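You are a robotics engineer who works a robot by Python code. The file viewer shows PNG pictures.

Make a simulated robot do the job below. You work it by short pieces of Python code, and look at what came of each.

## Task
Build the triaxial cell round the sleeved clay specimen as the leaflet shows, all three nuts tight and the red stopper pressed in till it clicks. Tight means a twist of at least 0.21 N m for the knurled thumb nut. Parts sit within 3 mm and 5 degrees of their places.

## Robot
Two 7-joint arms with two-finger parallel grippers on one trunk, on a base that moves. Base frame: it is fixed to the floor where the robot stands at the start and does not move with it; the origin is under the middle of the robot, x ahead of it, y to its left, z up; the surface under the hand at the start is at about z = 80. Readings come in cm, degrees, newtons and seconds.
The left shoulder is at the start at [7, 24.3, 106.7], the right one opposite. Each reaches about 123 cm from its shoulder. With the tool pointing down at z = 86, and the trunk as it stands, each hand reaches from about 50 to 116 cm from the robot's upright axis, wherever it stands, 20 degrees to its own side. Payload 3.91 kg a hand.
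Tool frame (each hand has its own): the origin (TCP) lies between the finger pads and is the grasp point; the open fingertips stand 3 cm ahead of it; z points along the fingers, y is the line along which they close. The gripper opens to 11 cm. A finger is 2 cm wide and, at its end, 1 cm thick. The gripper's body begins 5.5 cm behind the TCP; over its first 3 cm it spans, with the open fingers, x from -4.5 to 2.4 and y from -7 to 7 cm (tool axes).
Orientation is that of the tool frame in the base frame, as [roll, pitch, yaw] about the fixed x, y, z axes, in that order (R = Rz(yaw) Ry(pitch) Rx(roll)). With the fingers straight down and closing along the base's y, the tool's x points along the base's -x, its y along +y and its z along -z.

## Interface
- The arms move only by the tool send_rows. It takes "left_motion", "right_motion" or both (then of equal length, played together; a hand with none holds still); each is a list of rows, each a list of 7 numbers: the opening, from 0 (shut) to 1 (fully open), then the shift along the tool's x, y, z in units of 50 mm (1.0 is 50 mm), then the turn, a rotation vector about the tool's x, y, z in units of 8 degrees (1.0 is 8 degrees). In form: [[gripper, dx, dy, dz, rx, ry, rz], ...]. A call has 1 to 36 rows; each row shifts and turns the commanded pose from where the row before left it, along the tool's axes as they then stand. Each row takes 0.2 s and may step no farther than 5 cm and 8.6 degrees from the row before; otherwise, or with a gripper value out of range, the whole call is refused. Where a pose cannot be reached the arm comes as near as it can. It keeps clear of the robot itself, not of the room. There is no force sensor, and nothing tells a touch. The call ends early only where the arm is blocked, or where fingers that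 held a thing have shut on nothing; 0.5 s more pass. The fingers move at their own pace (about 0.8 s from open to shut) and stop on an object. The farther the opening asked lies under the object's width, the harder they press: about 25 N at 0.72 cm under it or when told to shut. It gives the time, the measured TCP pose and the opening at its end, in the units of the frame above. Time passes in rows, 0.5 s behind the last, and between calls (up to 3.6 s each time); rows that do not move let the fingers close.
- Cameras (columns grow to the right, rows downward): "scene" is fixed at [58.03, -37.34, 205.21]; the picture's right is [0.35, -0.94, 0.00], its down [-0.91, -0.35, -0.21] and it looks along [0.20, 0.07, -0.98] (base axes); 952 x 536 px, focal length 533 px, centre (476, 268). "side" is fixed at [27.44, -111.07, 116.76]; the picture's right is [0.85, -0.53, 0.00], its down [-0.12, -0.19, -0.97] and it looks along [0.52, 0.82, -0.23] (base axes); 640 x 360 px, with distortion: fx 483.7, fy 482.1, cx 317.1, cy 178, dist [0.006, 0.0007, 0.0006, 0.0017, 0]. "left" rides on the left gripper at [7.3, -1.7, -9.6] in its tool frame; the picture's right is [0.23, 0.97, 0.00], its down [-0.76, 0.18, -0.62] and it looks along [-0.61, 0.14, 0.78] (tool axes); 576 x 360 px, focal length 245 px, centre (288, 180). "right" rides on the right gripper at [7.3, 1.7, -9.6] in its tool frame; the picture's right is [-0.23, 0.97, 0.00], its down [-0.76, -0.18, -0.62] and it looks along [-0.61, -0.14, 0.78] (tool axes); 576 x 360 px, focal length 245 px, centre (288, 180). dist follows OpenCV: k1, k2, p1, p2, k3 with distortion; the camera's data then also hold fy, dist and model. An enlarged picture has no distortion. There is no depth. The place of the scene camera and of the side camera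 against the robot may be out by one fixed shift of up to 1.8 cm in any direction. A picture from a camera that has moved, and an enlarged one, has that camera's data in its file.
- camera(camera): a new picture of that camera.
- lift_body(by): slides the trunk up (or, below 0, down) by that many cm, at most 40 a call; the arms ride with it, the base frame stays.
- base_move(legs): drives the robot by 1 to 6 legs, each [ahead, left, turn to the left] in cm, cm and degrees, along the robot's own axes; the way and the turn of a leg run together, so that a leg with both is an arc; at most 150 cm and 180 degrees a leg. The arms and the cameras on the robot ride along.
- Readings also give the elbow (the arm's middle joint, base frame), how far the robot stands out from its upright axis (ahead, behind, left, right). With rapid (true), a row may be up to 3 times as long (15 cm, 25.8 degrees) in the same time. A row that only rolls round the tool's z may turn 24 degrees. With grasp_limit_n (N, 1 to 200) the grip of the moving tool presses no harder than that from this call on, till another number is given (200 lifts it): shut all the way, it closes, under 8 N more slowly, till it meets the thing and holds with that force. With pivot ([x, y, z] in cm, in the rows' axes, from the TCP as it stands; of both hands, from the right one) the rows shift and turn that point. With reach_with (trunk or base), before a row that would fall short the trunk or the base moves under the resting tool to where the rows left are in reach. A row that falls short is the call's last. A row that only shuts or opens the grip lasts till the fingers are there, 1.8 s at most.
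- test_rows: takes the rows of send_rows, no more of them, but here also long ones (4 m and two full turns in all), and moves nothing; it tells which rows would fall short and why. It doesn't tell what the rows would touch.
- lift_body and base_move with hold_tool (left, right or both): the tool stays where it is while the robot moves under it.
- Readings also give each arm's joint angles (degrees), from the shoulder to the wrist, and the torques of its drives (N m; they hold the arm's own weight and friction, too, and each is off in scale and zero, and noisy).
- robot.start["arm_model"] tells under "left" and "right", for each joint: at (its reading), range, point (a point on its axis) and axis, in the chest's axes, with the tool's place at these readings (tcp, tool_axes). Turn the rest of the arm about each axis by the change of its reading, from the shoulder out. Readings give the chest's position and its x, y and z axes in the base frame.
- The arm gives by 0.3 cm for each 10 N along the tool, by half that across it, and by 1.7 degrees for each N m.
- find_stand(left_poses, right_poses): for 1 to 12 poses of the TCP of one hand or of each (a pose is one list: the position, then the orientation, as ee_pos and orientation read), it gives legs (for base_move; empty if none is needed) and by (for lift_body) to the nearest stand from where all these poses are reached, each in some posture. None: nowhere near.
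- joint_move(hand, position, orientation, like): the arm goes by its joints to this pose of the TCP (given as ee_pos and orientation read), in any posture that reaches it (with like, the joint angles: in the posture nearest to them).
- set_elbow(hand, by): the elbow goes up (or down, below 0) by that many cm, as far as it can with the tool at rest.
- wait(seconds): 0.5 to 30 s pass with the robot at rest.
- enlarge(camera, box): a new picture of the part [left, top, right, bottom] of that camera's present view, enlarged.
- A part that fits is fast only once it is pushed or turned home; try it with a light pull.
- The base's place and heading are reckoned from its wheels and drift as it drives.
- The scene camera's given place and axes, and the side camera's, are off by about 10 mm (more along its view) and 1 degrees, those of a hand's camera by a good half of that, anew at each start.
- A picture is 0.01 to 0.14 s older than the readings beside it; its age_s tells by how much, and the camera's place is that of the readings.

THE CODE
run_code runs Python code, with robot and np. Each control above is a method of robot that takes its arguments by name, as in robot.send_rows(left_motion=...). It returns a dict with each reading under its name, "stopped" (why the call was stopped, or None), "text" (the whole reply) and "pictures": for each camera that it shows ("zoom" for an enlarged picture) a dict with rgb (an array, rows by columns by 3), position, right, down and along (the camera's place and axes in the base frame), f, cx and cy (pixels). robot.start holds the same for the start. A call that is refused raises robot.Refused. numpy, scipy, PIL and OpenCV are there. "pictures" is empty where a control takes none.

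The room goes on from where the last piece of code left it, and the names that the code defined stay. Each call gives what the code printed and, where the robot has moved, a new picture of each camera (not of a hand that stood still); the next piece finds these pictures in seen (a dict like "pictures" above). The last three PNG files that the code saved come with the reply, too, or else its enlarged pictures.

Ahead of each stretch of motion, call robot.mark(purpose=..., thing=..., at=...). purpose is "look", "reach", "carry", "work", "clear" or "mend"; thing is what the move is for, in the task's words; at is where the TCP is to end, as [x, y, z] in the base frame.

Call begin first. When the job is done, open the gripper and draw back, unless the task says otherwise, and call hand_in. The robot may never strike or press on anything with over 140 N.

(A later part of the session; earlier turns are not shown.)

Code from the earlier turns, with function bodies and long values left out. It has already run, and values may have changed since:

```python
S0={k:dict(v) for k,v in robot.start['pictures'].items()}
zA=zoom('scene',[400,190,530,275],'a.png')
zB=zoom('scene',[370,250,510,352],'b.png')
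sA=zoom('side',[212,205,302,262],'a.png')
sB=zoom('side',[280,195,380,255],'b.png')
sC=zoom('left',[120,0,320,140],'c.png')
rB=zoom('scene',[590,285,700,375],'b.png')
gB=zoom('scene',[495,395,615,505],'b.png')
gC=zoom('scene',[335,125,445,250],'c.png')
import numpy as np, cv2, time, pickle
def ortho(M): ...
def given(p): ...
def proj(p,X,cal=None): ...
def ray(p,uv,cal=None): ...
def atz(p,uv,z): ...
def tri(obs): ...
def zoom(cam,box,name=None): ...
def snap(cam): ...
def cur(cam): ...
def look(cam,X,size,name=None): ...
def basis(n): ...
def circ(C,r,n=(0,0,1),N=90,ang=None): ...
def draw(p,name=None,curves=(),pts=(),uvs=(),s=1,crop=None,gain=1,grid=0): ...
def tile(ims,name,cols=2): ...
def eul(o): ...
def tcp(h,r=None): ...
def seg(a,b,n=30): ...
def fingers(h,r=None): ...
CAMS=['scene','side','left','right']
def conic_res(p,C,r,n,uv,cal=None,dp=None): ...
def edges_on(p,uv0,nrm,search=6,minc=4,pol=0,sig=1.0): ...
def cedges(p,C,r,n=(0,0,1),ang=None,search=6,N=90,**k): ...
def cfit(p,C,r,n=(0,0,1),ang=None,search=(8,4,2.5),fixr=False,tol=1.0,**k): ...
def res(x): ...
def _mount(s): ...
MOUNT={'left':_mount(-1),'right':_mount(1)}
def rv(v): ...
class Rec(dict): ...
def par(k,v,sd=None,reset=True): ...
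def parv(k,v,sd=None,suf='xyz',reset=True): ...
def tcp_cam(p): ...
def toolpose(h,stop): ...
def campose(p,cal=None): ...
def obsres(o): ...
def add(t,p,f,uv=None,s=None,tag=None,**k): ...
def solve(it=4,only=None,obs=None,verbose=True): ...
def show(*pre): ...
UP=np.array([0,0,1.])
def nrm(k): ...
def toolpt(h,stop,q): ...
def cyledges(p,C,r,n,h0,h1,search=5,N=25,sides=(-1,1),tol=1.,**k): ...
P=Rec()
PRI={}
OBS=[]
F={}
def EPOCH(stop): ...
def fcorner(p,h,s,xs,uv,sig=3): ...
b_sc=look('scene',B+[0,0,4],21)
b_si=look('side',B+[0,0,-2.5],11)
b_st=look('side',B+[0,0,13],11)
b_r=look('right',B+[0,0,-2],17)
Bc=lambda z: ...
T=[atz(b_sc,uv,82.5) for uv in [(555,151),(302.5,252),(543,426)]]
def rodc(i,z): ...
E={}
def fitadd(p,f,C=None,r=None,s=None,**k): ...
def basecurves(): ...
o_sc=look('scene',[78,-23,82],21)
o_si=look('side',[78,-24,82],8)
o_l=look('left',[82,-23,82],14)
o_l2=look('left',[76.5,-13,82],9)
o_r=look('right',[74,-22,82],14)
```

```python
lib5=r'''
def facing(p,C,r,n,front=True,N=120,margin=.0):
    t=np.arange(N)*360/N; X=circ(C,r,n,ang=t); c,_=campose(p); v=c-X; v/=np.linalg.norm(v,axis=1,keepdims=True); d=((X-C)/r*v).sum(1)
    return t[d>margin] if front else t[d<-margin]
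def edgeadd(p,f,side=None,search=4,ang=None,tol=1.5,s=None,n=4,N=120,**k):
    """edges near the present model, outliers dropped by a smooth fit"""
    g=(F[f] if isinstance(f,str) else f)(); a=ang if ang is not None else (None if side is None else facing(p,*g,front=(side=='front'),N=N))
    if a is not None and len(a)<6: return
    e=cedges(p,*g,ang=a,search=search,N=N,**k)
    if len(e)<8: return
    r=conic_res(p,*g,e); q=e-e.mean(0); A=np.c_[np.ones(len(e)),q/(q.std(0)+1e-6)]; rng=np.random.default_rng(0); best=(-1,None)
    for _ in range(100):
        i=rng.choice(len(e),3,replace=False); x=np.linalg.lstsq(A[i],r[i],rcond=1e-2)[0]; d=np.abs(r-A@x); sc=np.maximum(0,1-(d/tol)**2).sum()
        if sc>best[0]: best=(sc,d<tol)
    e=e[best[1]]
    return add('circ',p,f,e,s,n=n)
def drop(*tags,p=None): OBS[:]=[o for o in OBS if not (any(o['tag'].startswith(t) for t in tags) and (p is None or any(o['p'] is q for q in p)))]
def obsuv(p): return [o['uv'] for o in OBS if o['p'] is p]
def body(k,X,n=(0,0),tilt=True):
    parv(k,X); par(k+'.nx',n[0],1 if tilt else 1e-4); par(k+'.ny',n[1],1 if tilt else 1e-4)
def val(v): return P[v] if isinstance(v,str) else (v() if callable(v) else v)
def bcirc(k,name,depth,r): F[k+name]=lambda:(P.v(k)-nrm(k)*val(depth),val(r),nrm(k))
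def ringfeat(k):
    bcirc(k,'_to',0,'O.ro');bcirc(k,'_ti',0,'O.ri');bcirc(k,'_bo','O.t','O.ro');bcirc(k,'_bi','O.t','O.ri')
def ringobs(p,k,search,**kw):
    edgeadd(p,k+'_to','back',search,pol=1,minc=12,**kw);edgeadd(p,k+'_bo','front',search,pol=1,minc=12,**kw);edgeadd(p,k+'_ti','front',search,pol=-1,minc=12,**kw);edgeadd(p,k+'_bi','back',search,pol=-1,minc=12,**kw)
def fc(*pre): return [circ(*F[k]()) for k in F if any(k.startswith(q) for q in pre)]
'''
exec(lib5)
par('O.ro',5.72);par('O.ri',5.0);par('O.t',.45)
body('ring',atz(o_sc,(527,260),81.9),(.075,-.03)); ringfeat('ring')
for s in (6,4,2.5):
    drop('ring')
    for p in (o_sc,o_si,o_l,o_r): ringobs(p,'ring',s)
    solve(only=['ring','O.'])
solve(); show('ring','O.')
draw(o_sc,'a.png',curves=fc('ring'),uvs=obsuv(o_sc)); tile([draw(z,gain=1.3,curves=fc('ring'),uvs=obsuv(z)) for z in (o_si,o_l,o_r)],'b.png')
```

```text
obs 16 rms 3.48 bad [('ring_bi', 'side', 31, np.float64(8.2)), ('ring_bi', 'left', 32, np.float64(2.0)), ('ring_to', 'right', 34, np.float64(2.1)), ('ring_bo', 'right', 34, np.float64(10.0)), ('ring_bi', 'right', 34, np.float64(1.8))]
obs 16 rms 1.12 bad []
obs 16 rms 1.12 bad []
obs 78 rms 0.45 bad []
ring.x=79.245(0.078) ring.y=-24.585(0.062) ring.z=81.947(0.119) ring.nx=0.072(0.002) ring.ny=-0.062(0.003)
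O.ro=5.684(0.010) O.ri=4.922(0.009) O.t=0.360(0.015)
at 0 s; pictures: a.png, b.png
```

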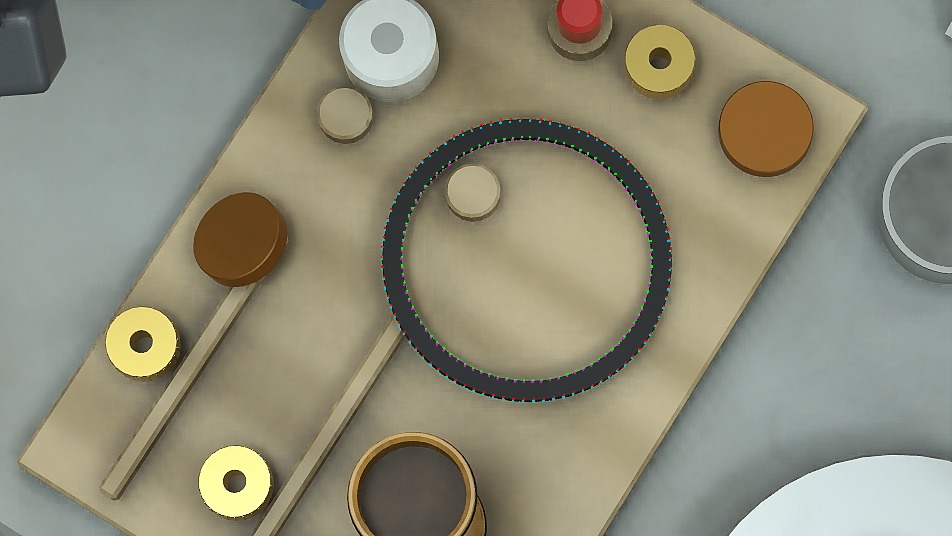

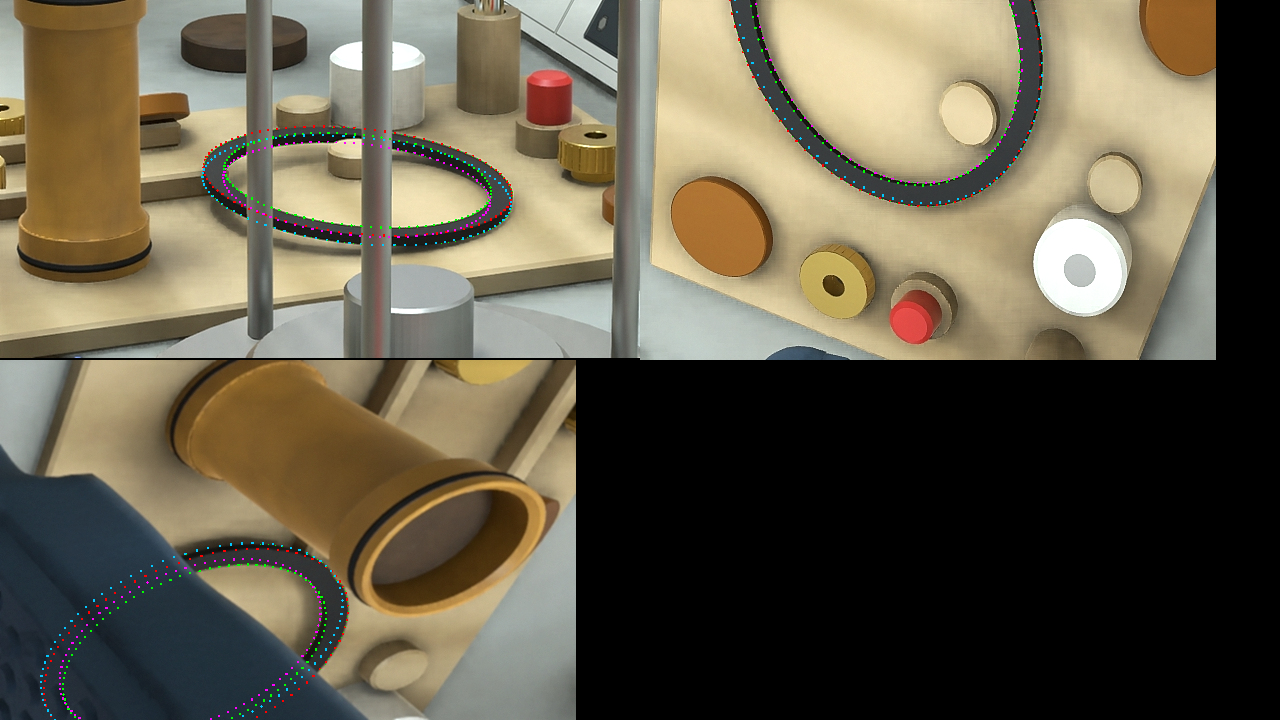

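```python
drop('p_stop','p_nut','p_stA','p_cap','p_spec','p_ped1'); OBS[:]=[o for o in OBS if not any(k.startswith('p_nut') for k in o['keys'])]
par('S.r',1.87);par('S.t',.65)
def stonefeat(k): bcirc(k,'_t',0,'S.r');bcirc(k,'_b','S.t','S.r')
def discobs(p,k,search,**kw): edgeadd(p,k+'_t','back',search,minc=8,**kw);edgeadd(p,k+'_b','front',search,minc=8,**kw)
body('stA',atz(o_sc,(766,127),81.7),tilt=False); stonefeat('stA')
body('stB',atz(o_sc,(237,236),82.3),(-.07,.33)); stonefeat('stB')
for s in (6,4,2.5):
    drop('stA','stB')
    for p in (o_sc,o_l,sB): discobs(p,'stA',s)
    for p in (o_sc,o_l2): discobs(p,'stB',s)
    solve(only=['stA','stB','S.'],verbose=False)
par('N.r',1.35);par('N.h',.44);par('N.z',82.6)
for k,uv in dict(n1=(141,341),n2=(234.5,481),n3=(660,58)).items():
    X=atz(o_sc,uv,82.6); par(k+'.x',X[0]);par(k+'.y',X[1]); F[k+'_h']=lambda k=k:(np.array([P[k+'.x'],P[k+'.y'],P['N.z']]),P['N.h'],UP)
    fitadd(o_sc,k+'_h',pol=1,N=40,search=(4,2))
fitadd(o_l,'n3_h',pol=1,N=40,search=(4,2))
add('pt',o_si,lambda:F['n3_h']()[0],(595.5,134.5),1,tag='n3');add('pt',sA,lambda:F['n2_h']()[0],(233,164.3),1,tag='n2');add('pt',sA,lambda:F['n1_h']()[0],(266,107),1,tag='n1')
body('cap',atz(o_sc,(387,38),83.7),tilt=False); par('C.d',.62); bcirc('cap','_d',0,'C.d'); fitadd(o_sc,'cap_d',pol=1,search=(4,2)); fitadd(o_l,'cap_d',pol=1,search=(4,2))
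solve(); show('stA','stB','S.','n1','n2','n3','N.','cap','C.')
m_si=look('side',[89,-21,86.5],14); sp_si=look('side',[68,-24.8,86.2],13); n_si=look('side',[88,-26,83],6); 
tile([draw(z,grid=20,s=1.5,gain=1.3) for z in (m_si,sp_si)],'b.png',1)
tile([draw(o_sc,curves=fc('stB'),crop=(180,180,300,300),s=4),draw(o_si,curves=fc('stB'),crop=(80,60,200,180),s=4),draw(o_l2,curves=fc('stB'),crop=(170,0,350,130),s=2.5),draw(n_si,curves=fc('stA'),grid=20,crop=(200,100,560,300),s=2)],'a.png')
```

```text
n1_h scene d [-0.011  0.008  0.   ] r 0.447 (0.440) n 40
n2_h scene d [0.003 0.017 0.   ] r 0.449 (0.440) n 40
n3_h scene d [-0.001  0.016  0.   ] r 0.446 (0.440) n 40
n3_h left d [-0.01   0.016  0.   ] r 0.442 (0.440) n 40
cap_d scene d [-0.001  0.015  0.   ] r 0.644 (0.620) n 90
cap_d left d [ 0.003 -0.027  0.   ] r 0.644 (0.620) n 90
obs 75 rms 0.43 bad []
stA.x=87.673(0.071) stA.y=-31.454(0.064) stA.z=81.777(0.113) stA.nx=0.000(0.000) stA.ny=-0.000(0.000)
stB.x=75.848(0.077) stB.y=-13.684(0.056) stB.z=82.482(0.151) stB.nx=0.097(0.024) stB.ny=0.484(0.020)
S.r=1.876(0.007) S.t=0.750(0.023)
n1.x=70.612(0.077) n1.y=-11.902(0.058)
n2.x=66.892(0.071) n2.y=-17.377(0.054)
n3.x=88.538(0.074) n3.y=-26.584(0.063)
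N.r=1.350(-1.000) N.h=0.446(0.005) N.z=82.602(0.113)
cap.x=85.096(0.080) cap.y=-16.418(0.060) cap.z=83.805(0.142) cap.nx=0.000(0.000) cap.ny=-0.000(0.000)
C.d=0.643(0.007)
at 0 s; pictures: b.png, a.png
```

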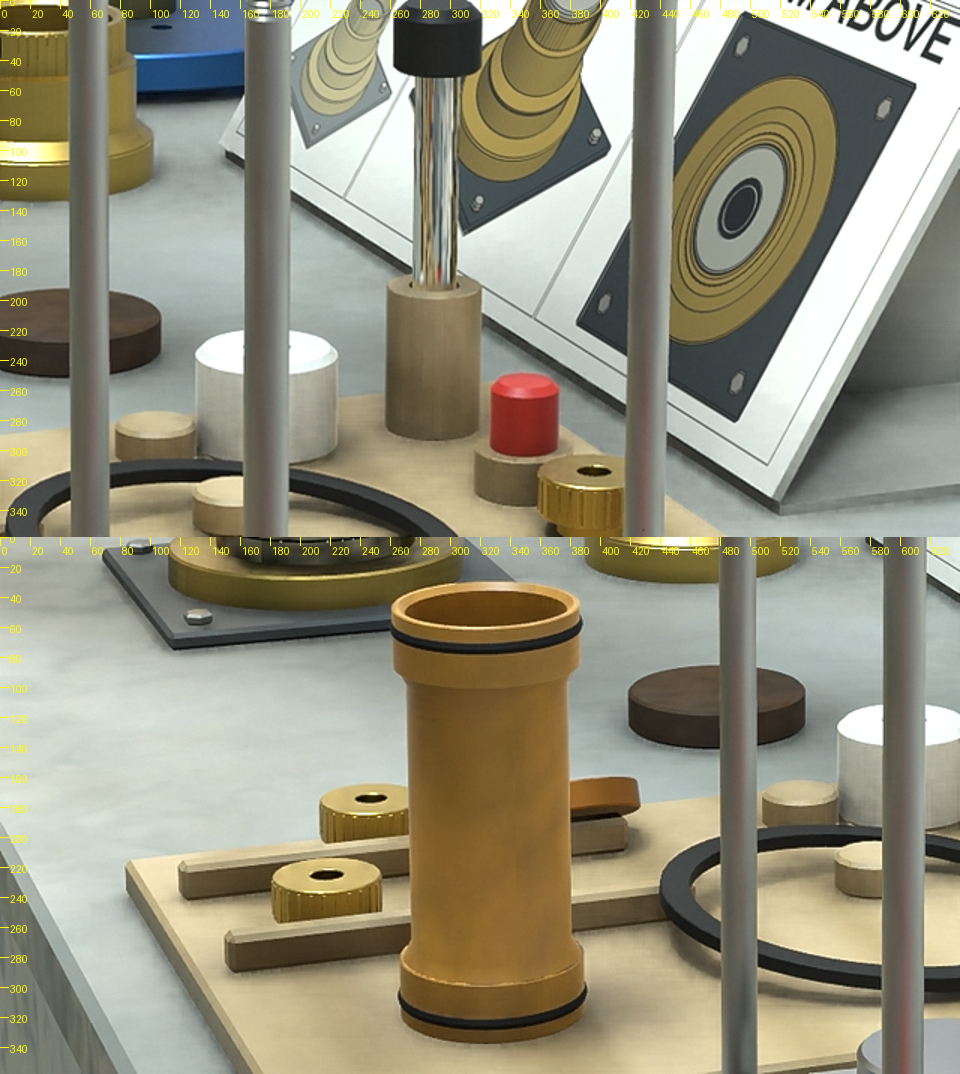

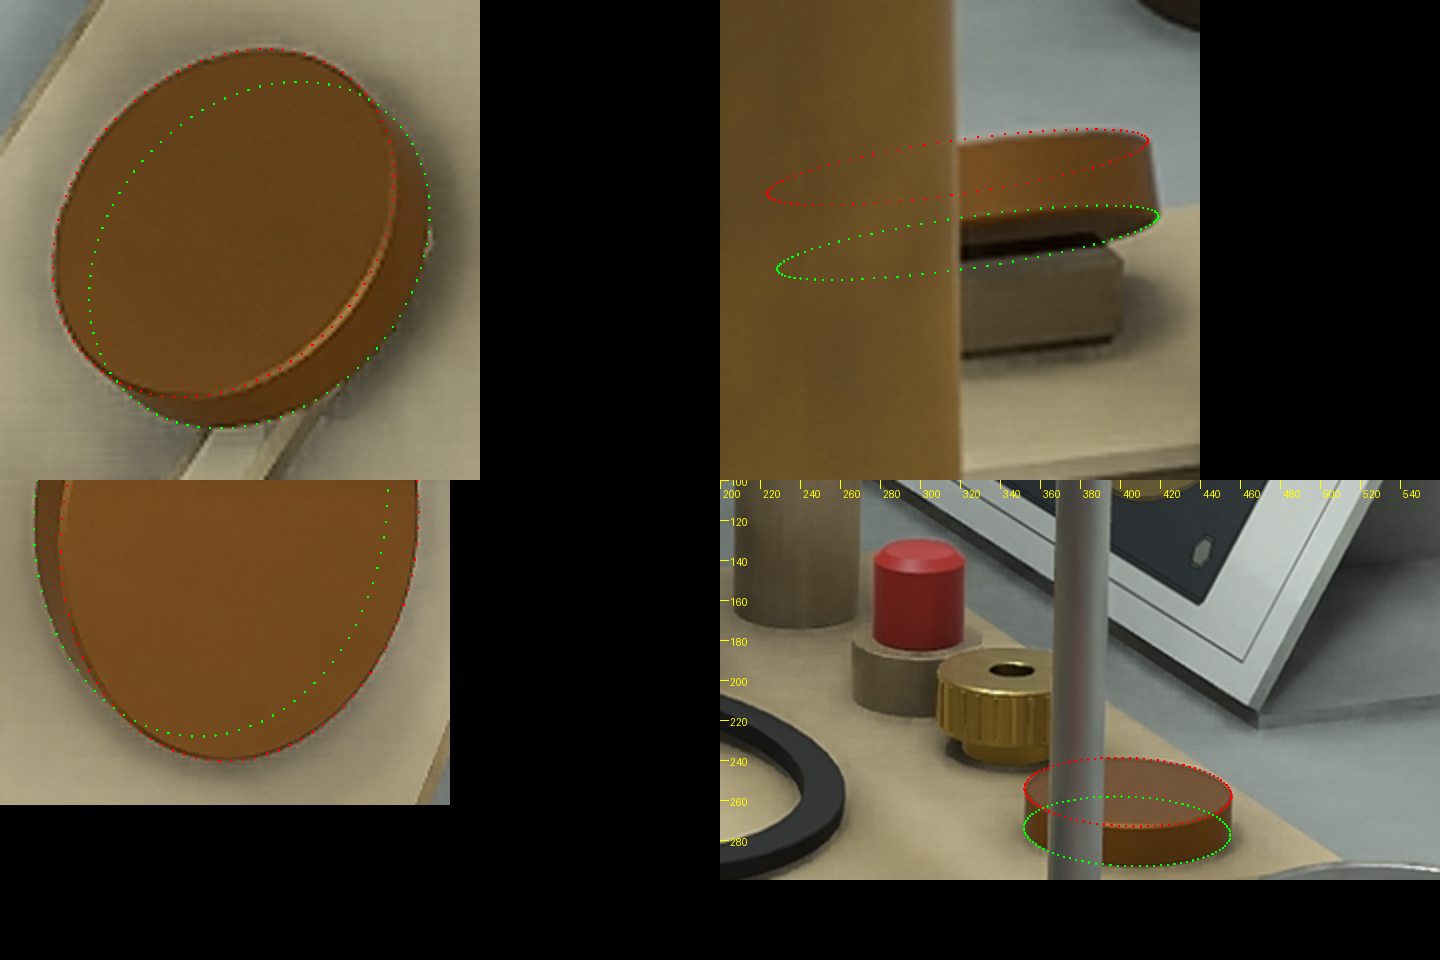

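```python
def zof(p,xy,uv,front=0):
    """height at which the ray meets the vertical through xy (or the cylinder of radius front, near side), and lateral offset"""
    c,d=ray(p,uv); h=d[:2]/np.linalg.norm(d[:2]); v=np.asarray(xy)[:2]-c[:2]; lat=h[0]*v[1]-h[1]*v[0]
    s=v@h-np.sqrt(max(front**2-lat**2,0)); return np.array([c[2]+d[2]*s/np.linalg.norm(d[:2]),lat])
X,_=tri([(zB,(487,306)),(sp_si,(324,45.5))]); print('spec top',X,_)
for n,uv,fr in [('bottom',(328,337),2.3),('collar lo',(328,299),2.3),('collar hi',(324,100),2.3),('r',(272.5,200),0),('r',(380,200),0),('R',(262,85),0),('R',(386.5,80),0),('ri',(270,47),0),('ri',(378,44),0)]: print(n,zof(sp_si,X,uv,fr))
Xs,_=tri([(zA,(510,232)),(n_si,(299.5,134.5)),(o_l,(271,324))]); print('stopper',Xs,_)
for n,uv,fr in [('bottom',(299,185),.9),('r',(276.5,160),0),('r',(322,160),0),('holder',(298,217),1.3)]: print(n,zof(n_si,Xs,uv,fr))
for n,uv,fr in [('nut knurl bottom',(345,242),1.4),('hub',(345,250),1.0),('r',(308,220),0),('rhub',(321,238),0)]: print(n,zof(n_si,F['n3_h']()[0],uv,fr))
Xr,_=tri([(zA,(361,73)),(b_st,(400.5,160.5)),(sC,(314,333))]); print('ram',Xr,_)
for n,uv,fr in [('knob bottom',(291,52),1.2),('r',(262,20),0),('r',(321,20),0),('shaft',(276,120),0),('shaft',(305,120),0),('holder top',(289,191),0),('holder foot',(289,293),1.3)]: print(n,zof(m_si,Xr,uv,fr))
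for n,uv,fr in [('cap r',(130,270),0),('cap r',(226,270),0),('cap bot',(200,307),1.9)]: print(n,zof(m_si,P.v('cap'),uv,fr))
pl_sc=look('scene',atz(S0['scene'],(297,85),82),21); pl_si=look('side',atz(S0['scene'],(297,85),82),10); pl_l=look('left',atz(S0['scene'],(297,85),82),15)
draw(pl_sc,'a.png',grid=50); tile([draw(z,grid=20,s=1.5,gain=1.3) for z in (pl_si,pl_l)],'b.png',1)
g_s1=zoom('side',[405,195,515,257]); g_s2=zoom('side',[400,286,510,348]); g_r=zoom('right',[170,180,300,270])
tile([draw(z,grid=20,s=1.3,gain=1.2) for z in (g_s1,g_s2,g_r)],'c.png',2)
```

```text
spec top [ 68.001 -24.849  91.38 ] [0.022 0.022]
bottom [81.073 -0.019]
collar lo [82.525  0.005]
collar hi [89.986 -0.013]
r [85.592 -1.95 ]
r [85.474  1.969]
R [89.967 -2.237]
R [90.044  2.262]
ri [91.38  -1.919]
ri [91.403  1.971]
stopper [ 88.86  -23.037  83.962] [0.054 0.038 0.053]
bottom [82.228  0.045]
r [82.937 -0.848]
r [82.98  0.92]
holder [81.064  0.029]
nut knurl bottom [81.187  0.043]
hub [80.734  0.05 ]
r [81.547 -1.377]
rhub [80.841 -0.871]
ram [ 89.937 -17.126  92.669] [0.041 0.103 0.14 ]
knob bottom [91.007  0.055]
r [92.035 -1.124]
r [92.069  1.239]
shaft [87.909 -0.513]
shaft [87.927  0.658]
holder top [84.945  0.052]
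holder foot [81.03   0.109]
cap r [82.18  -1.875]
cap r [82.199  1.978]
cap bot [81.165  0.945]
at 0 s; pictures: a.png, b.png, c.png
```

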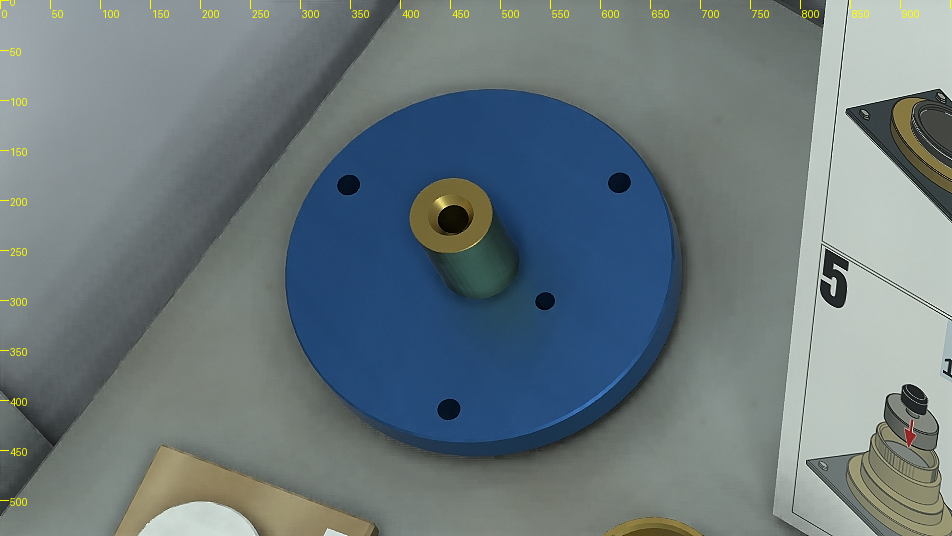

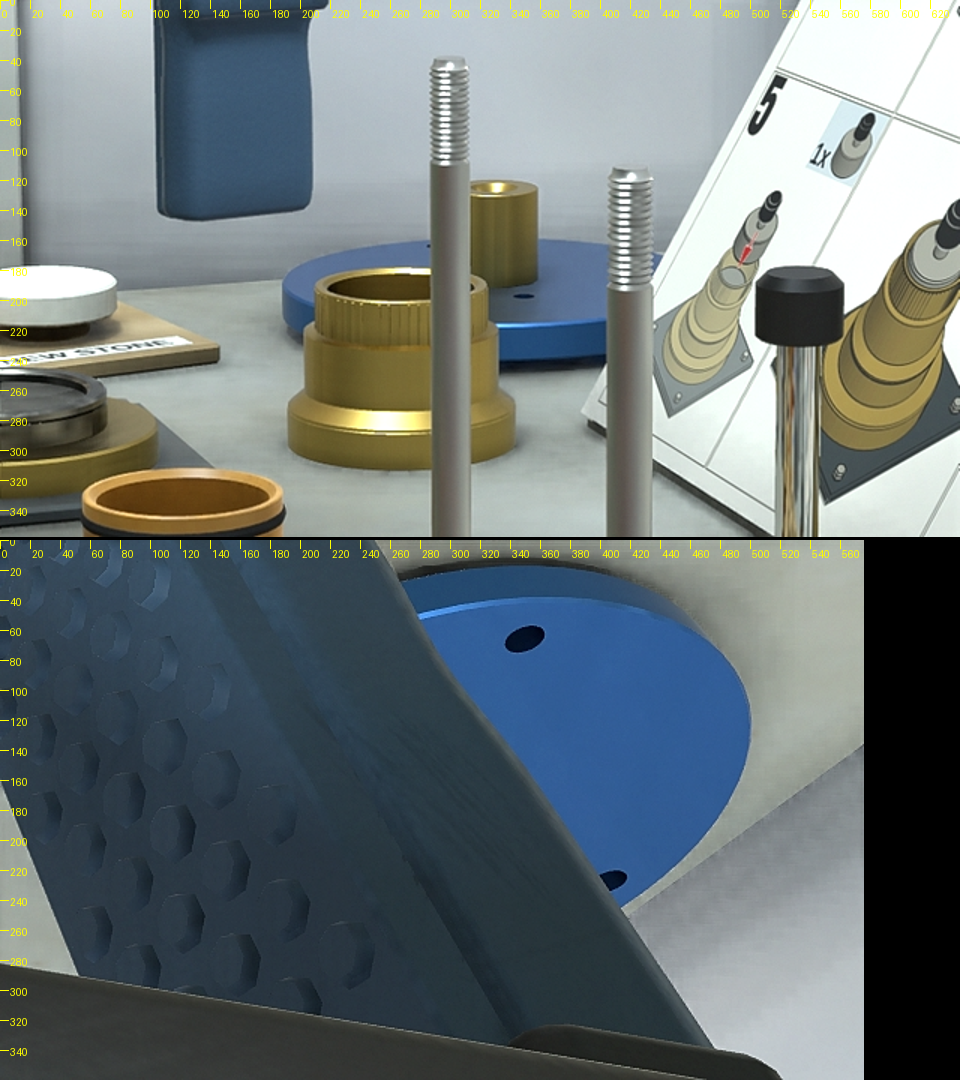

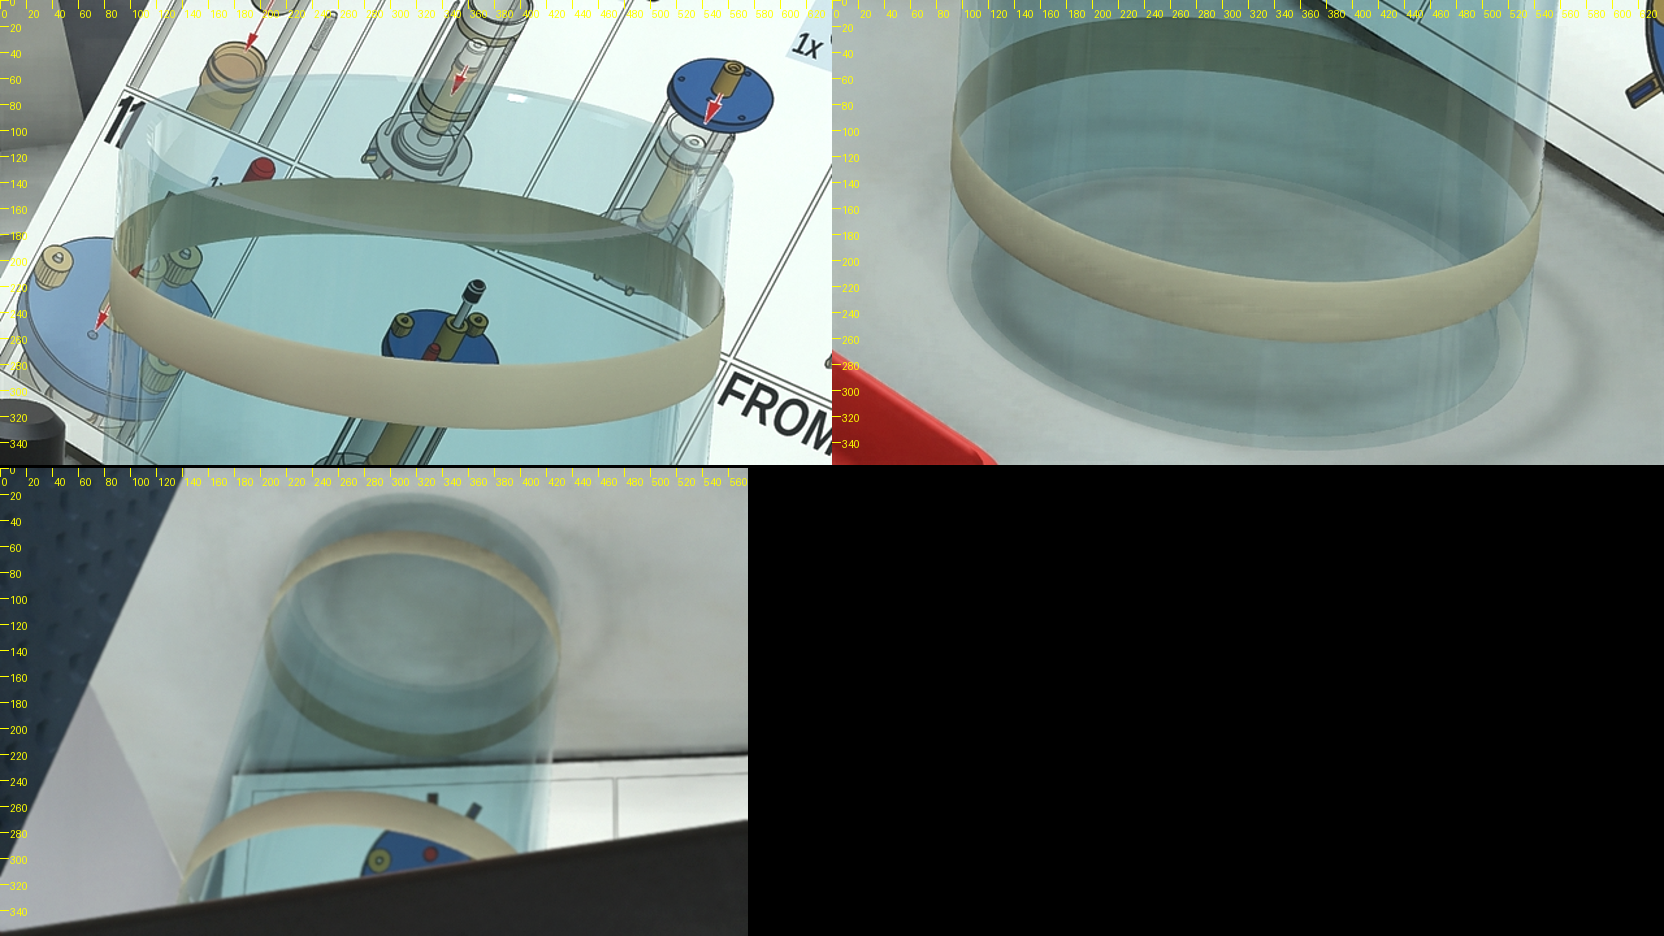

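```python
X,_=tri([(pl_sc,(451,215)),(pl_si,(329.5,124))]); print(X,_)
Xh,_=tri([(pl_sc,(545,301)),(pl_si,(349.5,197.5))]); print(Xh,_)
print(tri([(pl_sc,(448.5,409)),(pl_l,(349.5,65.5))]))
body('pl',[X[0],X[1],Xh[2]],tilt=False); par('PL.h',X[2]-Xh[2]); par('PL.rb',1.7); par('PL.rh',.48); par('PL.rs',.42); par('PL.Rs',3.4); par('PL.r',8.3); par('PL.t',1.5); par('PL.rc',.95)
par('pl.th',np.degrees(np.arctan2(*(X-Xh)[1::-1])))
def onplate(k,R,a,h=0):
    e1,e2,n=basis(nrm(k)); a=np.radians(P[k+'.th']+a); return P.v(k)+R*(np.cos(a)*e1+np.sin(a)*e2)+h*n
def platefeat(k):
    for i in range(3): F[k+'_h%d'%i]=lambda i=i:(onplate(k,P['B.Rr'],0 if i==0 else P['B.a%d'%i]),P['PL.rh'],nrm(k))
    F[k+'_s']=lambda:(onplate(k,P['PL.Rs'],180),P['PL.rs'],nrm(k))
    bcirc(k,'_bush',lambda:-P['PL.h'],'PL.rb'); bcirc(k,'_cs',lambda:-P['PL.h'],'PL.rc'); bcirc(k,'_t',0,'PL.r')
platefeat('pl')
for f in ('pl_h0','pl_h1','pl_h2','pl_s'): fitadd(pl_sc,f,pol=1,N=40,search=(5,2))
fitadd(pl_sc,'pl_bush',search=(4,2)); 
fitadd(pl_l,'pl_h1',C=atz(pl_l,(349.5,65.5),P['pl.z']),pol=1,N=40,search=(5,2))
add('pt',pl_si,lambda:F['pl_bush']()[0],(329.5,124),1.5,tag='pl');add('pt',pl_si,lambda:F['pl_s']()[0],(349.5,197.5),1,tag='pl')
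solve(only=['pl.','PL.']); edgeadd(pl_sc,'pl_t','back',5,pol=1)
# glass: body point = centre of top rim
par('G.r',5.6);par('G.rb',5.65);par('G.ri',4.95);par('G.h',16);par('G.d1',2.1);par('G.d2',3.3);par('G.d3',12.7);par('G.d4',13.9)
def glassfeat(k):
    bcirc(k,'_t',0,'G.r');bcirc(k,'_b','G.h','G.r');bcirc(k,'_ti',0,'G.ri')
    for i in (1,2,3,4): bcirc(k,'_d%d'%i,'G.d%d'%i,'G.rb')
Xg,_=tri([(rB,(519,269)),(g_s1,(329,121))]); print(Xg,_); print(tri([(rB,(383,303)),(g_s2,(312,232))]))
body('gl',Xg,tilt=False); glassfeat('gl')
for k,(p,uv) in dict(d1=(g_s1,(330,278)),d2=(g_s1,(330,329)),d3=(g_s2,(320,214)),d4=(g_s2,(320,260)),h=(g_s2,(312,344))).items(): P['G.'+k]=Xg[2]-zof(p,Xg,uv,5.65)[0]
for s in (6,3):
    drop('gl_')
    for p,fs in [(g_s1,'12'),(g_s2,'34'),(g_r,'1234')]:
        for i in fs: edgeadd(p,'gl_d'+i,'front' if p is g_r else None,s,minc=8)
    edgeadd(rB,'gl_t','back',s);edgeadd(rB,'gl_b','front',s);edgeadd(g_s1,'gl_t','back',s);edgeadd(g_s2,'gl_b','front',s);edgeadd(g_r,'gl_b','front',s)
    solve(only=['gl.','G.'])
solve(); show('pl.','PL.','gl.','G.','B.',*[c+'.' for c in CAMS],'fg','left@','right@')
tile([draw(z,curves=fc('gl_')) for z in (g_s1,g_s2,g_r,rB)],'c.png',2)
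```

```text
[108.301  31.144  85.475] [0.039 0.039]
[107.709  27.849  81.806] [0.043 0.043]
(array([101.74 ,  29.628,  81.664]), array([0.023, 0.023]))
pl_h0 scene d [0.052 0.083 0.   ] r 0.476 (0.480) n 40
pl_h1 scene d [-0.017  0.138  0.   ] r 0.477 (0.480) n 40
pl_h2 scene d [-0.027  0.047  0.   ] r 0.476 (0.480) n 40
pl_s scene d [-0.023  0.092  0.   ] r 0.406 (0.420) n 40
pl_bush scene d [-0.044  0.033  0.   ] r 1.698 (1.700) n 90
pl_h1 left d [-0.096  0.084  0.   ] r 0.471 (0.480) n 40
obs 8 rms 0.89 bad []
[ 78.709 -66.388  96.91 ] [0.123 0.123]
(array([ 78.825, -66.474,  79.974]), array([0.025, 0.025]))
obs 13 rms 1.48 bad [('gl_d2', 'side', 41, np.float64(1.9)), ('gl_t', 'side', 41, np.float64(2.7))]
obs 13 rms 1.1 bad []
obs 97 rms 0.47 bad []
pl.x=108.277(0.136) pl.y=31.233(0.100) pl.z=81.881(0.121) pl.nx=0.000(0.000) pl.ny=0.000(0.000) pl.th=79.383(0.112)
PL.h=3.577(0.025) PL.rb=1.699(0.011) PL.rh=0.475(0.005) PL.rs=0.406(0.011) PL.Rs=3.398(0.018) PL.r=8.149(0.017) PL.t=1.500(-1.000) PL.rc=0.950(-1.000)
gl.x=78.701(0.065) gl.y=-66.306(0.055) gl.z=97.023(0.084) gl.nx=0.000(0.000) gl.ny=0.000(0.000)
G.r=5.500(0.010) G.rb=5.517(0.010) G.ri=4.950(-1.000) G.h=16.961(0.032) G.d1=2.180(0.014) G.d2=3.382(0.014) G.d3=13.583(0.023) G.d4=14.791(0.025)
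B.x=69.292(0.051) B.y=-43.805(0.039) B.z1=82.422(0.088) B.r1=8.398(0.009) B.z2=83.817(0.089) B.r2=4.549(0.007) B.R2=4.850(-1.000) B.z3=86.022(0.087) B.r3=1.797(0.007) B.R3=1.900(-1.000) B.Rr=6.803(0.007) B.th=-14.741(0.103) B.z4=103.004(0.084) B.rr=0.400(-1.000) B.rt=0.299(0.005) B.a1=114.998(0.019) B.a2=-114.997(0.027)
scene.x=-1.266(0.068) scene.y=0.799(0.079) scene.z=1.113(0.124) scene.a=-0.596(0.030) scene.b=0.083(0.033) scene.c=-0.500(0.084)
side.x=-0.674(0.130) side.y=0.368(0.100) side.z=0.050(0.108) side.a=0.990(0.047) side.b=-0.034(0.086) side.c=-0.431(0.041)
left.x=0.207(0.035) left.y=0.463(0.055) left.z=0.068(0.079) left.a=-0.458(0.140) left.b=0.183(0.115) left.c=-0.468(0.074)
right.x=0.323(0.028) right.y=-0.096(0.047) right.z=0.756(0.072) right.a=0.537(0.095) right.b=-0.134(0.088) right.c=0.578(0.080)
fg.x=0.972(0.011) fg.y=0.088(0.026) fg.z=2.993(0.059)
left@0.x=-0.010(0.038) left@0.y=0.009(0.037) left@0.z=0.014(0.036) left@0.a=0.016(0.059) left@0.b=-0.003(0.060) left@0.c=-0.019(0.057)
right@0.x=0.011(0.038) right@0.y=-0.010(0.037) right@0.z=-0.013(0.036) right@0.a=-0.000(0.059) right@0.b=0.004(0.060) right@0.c=-0.008(0.057)
at 0 s; pictures: c.png
```

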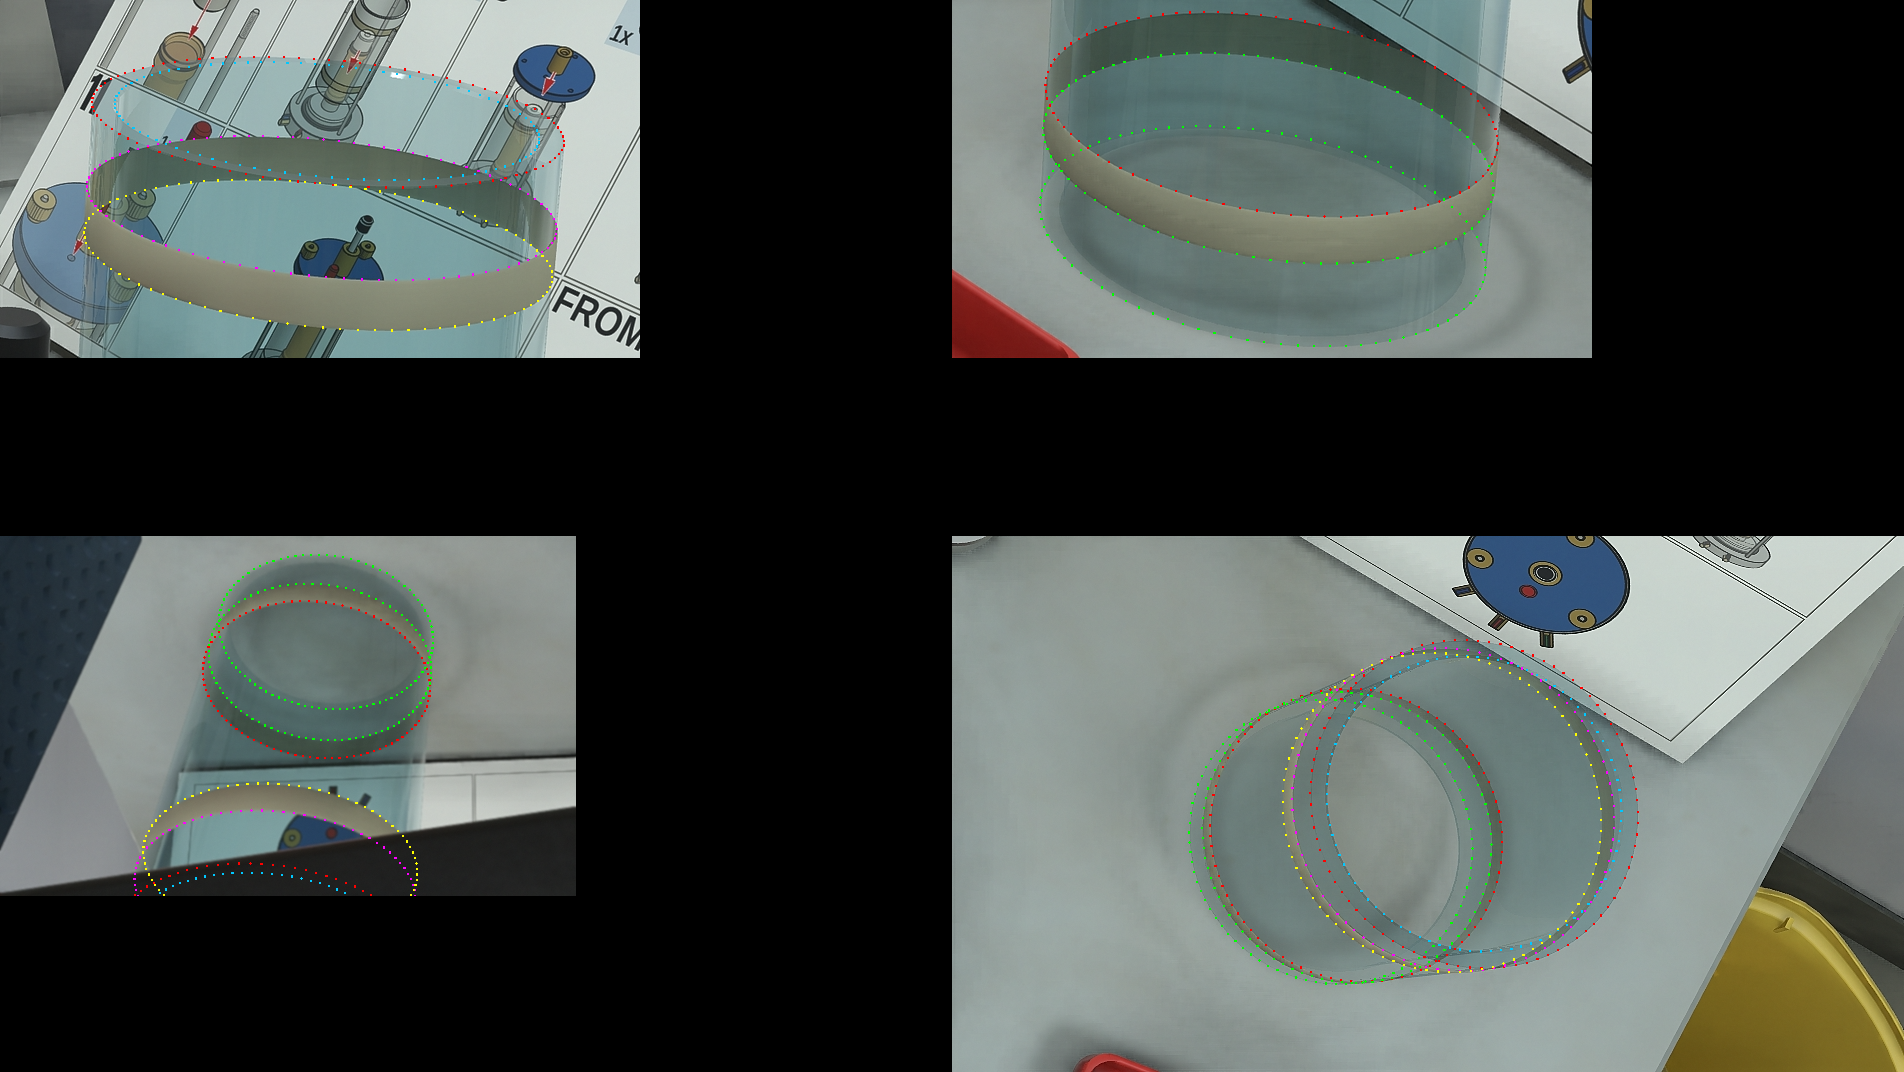

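```python
def boxpts(lo,hi,n=25):
    lo=np.array(lo,float);hi=np.array(hi,float);o=[]
    for ax in range(3):
        for a in (0,1):
            for b in (0,1):
                p=lo.copy();q=lo.copy();i,j=[k for k in range(3) if k!=ax]
                p[i]=q[i]=(lo,hi)[a][i];p[j]=q[j]=(lo,hi)[b][j];q[ax]=hi[ax];o.append(seg(p,q,n))
    return np.vstack(o)
def handmodel(h):
    m,M=MOUNT[h]
    return [boxpts([-2.4,-5.3,-10.2],[2.4,5.3,-5.5],40),boxpts([-4.5,-2.8,-10.2],[-2.4,2.8,-6.5]),np.vstack([circ([0,0,z],r) for z,r in[(-10.3,3.4),(-12.2,3.7),(-13.5,3.7),(-19,4.8)]]),m+boxpts([-1.3,-1.3,-2.7],[1.3,1.3,-.1],15)@M.T]
def handcurves(h,stop):
    t,R=toolpose(h,stop); return [t+q@R.T for q in handmodel(h)]
h_si=zoom('side',[155,5,315,105])
draw(h_si,'a.png',curves=handcurves('right',0),s=2,gain=1.6); tile([draw(gB,curves=handcurves('right',0),gain=1.4),draw(gC,curves=handcurves('left',0),gain=1.4)],'b.png',1)
sc,si=S0['scene'],S0['side']
print('triax TL',tri([(sc,(584.5,132)),(si,(464,122))]))
for n,uv,z in [('triax BL',(531,231),80.3),('triax BR',(686,323),80.3),('cons BL',(346,126),80.3),('cons BR',(490,211),80.3),('table NL',(180,170),80),('table NR',(633,477),80),('table FL',(305,15),80)]: print(n,atz(sc,uv,z))
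X=tri([(sc,(533,108)),(si,(429,117))]);print('cons TR',X); print('cons TL',tri([(sc,(360,11)),(si,(351,106))])); print('triax TR',atz(sc,(778,242),X[0][2]))
for n,uv in [('ped2',(473,190)),('rail2 end',(400,322)),('rail2 near',(265,530)),('rail1 near',(110,490)),('rail1',(243,290))]: print(n,atz(o_sc,uv,81.95))
print('rail1 end',atz(o_si,(178,123),81.95), zof(sp_si,atz(o_sc,(110,490),81.95),(122,219)))
```

```text
triax TL (array([109.144, -39.555, 106.248]), array([0.011, 0.011]))
triax BL [ 94.039 -36.726  80.3  ]
triax BR [ 86.32  -77.854  80.3  ]
cons BL [102.799  15.76   80.3  ]
cons BR [ 95.146 -25.753  80.3  ]
table NL [77.365 49.165 80.   ]
table NR [ 49.633 -76.827  80.   ]
table FL [127.783  38.74   80.   ]
cons TR (array([110.14 , -28.274, 106.402]), array([0.087, 0.087]))
cons TL (array([117.585,  12.703, 106.286]), array([0.222, 0.222]))
triax TR [101.167 -80.918 106.402]
ped2 [ 81.004 -21.576  81.95 ]
rail2 end [ 75.054 -20.876  81.95 ]
rail2 near [ 65.603 -19.079  81.95 ]
rail1 near [ 64.865 -12.902  81.95 ]
rail1 [ 74.006 -14.669  81.95 ]
rail1 end [ 76.658 -15.332  81.95 ] [81.941 -0.157]
at 0 s; pictures: a.png, b.png
```

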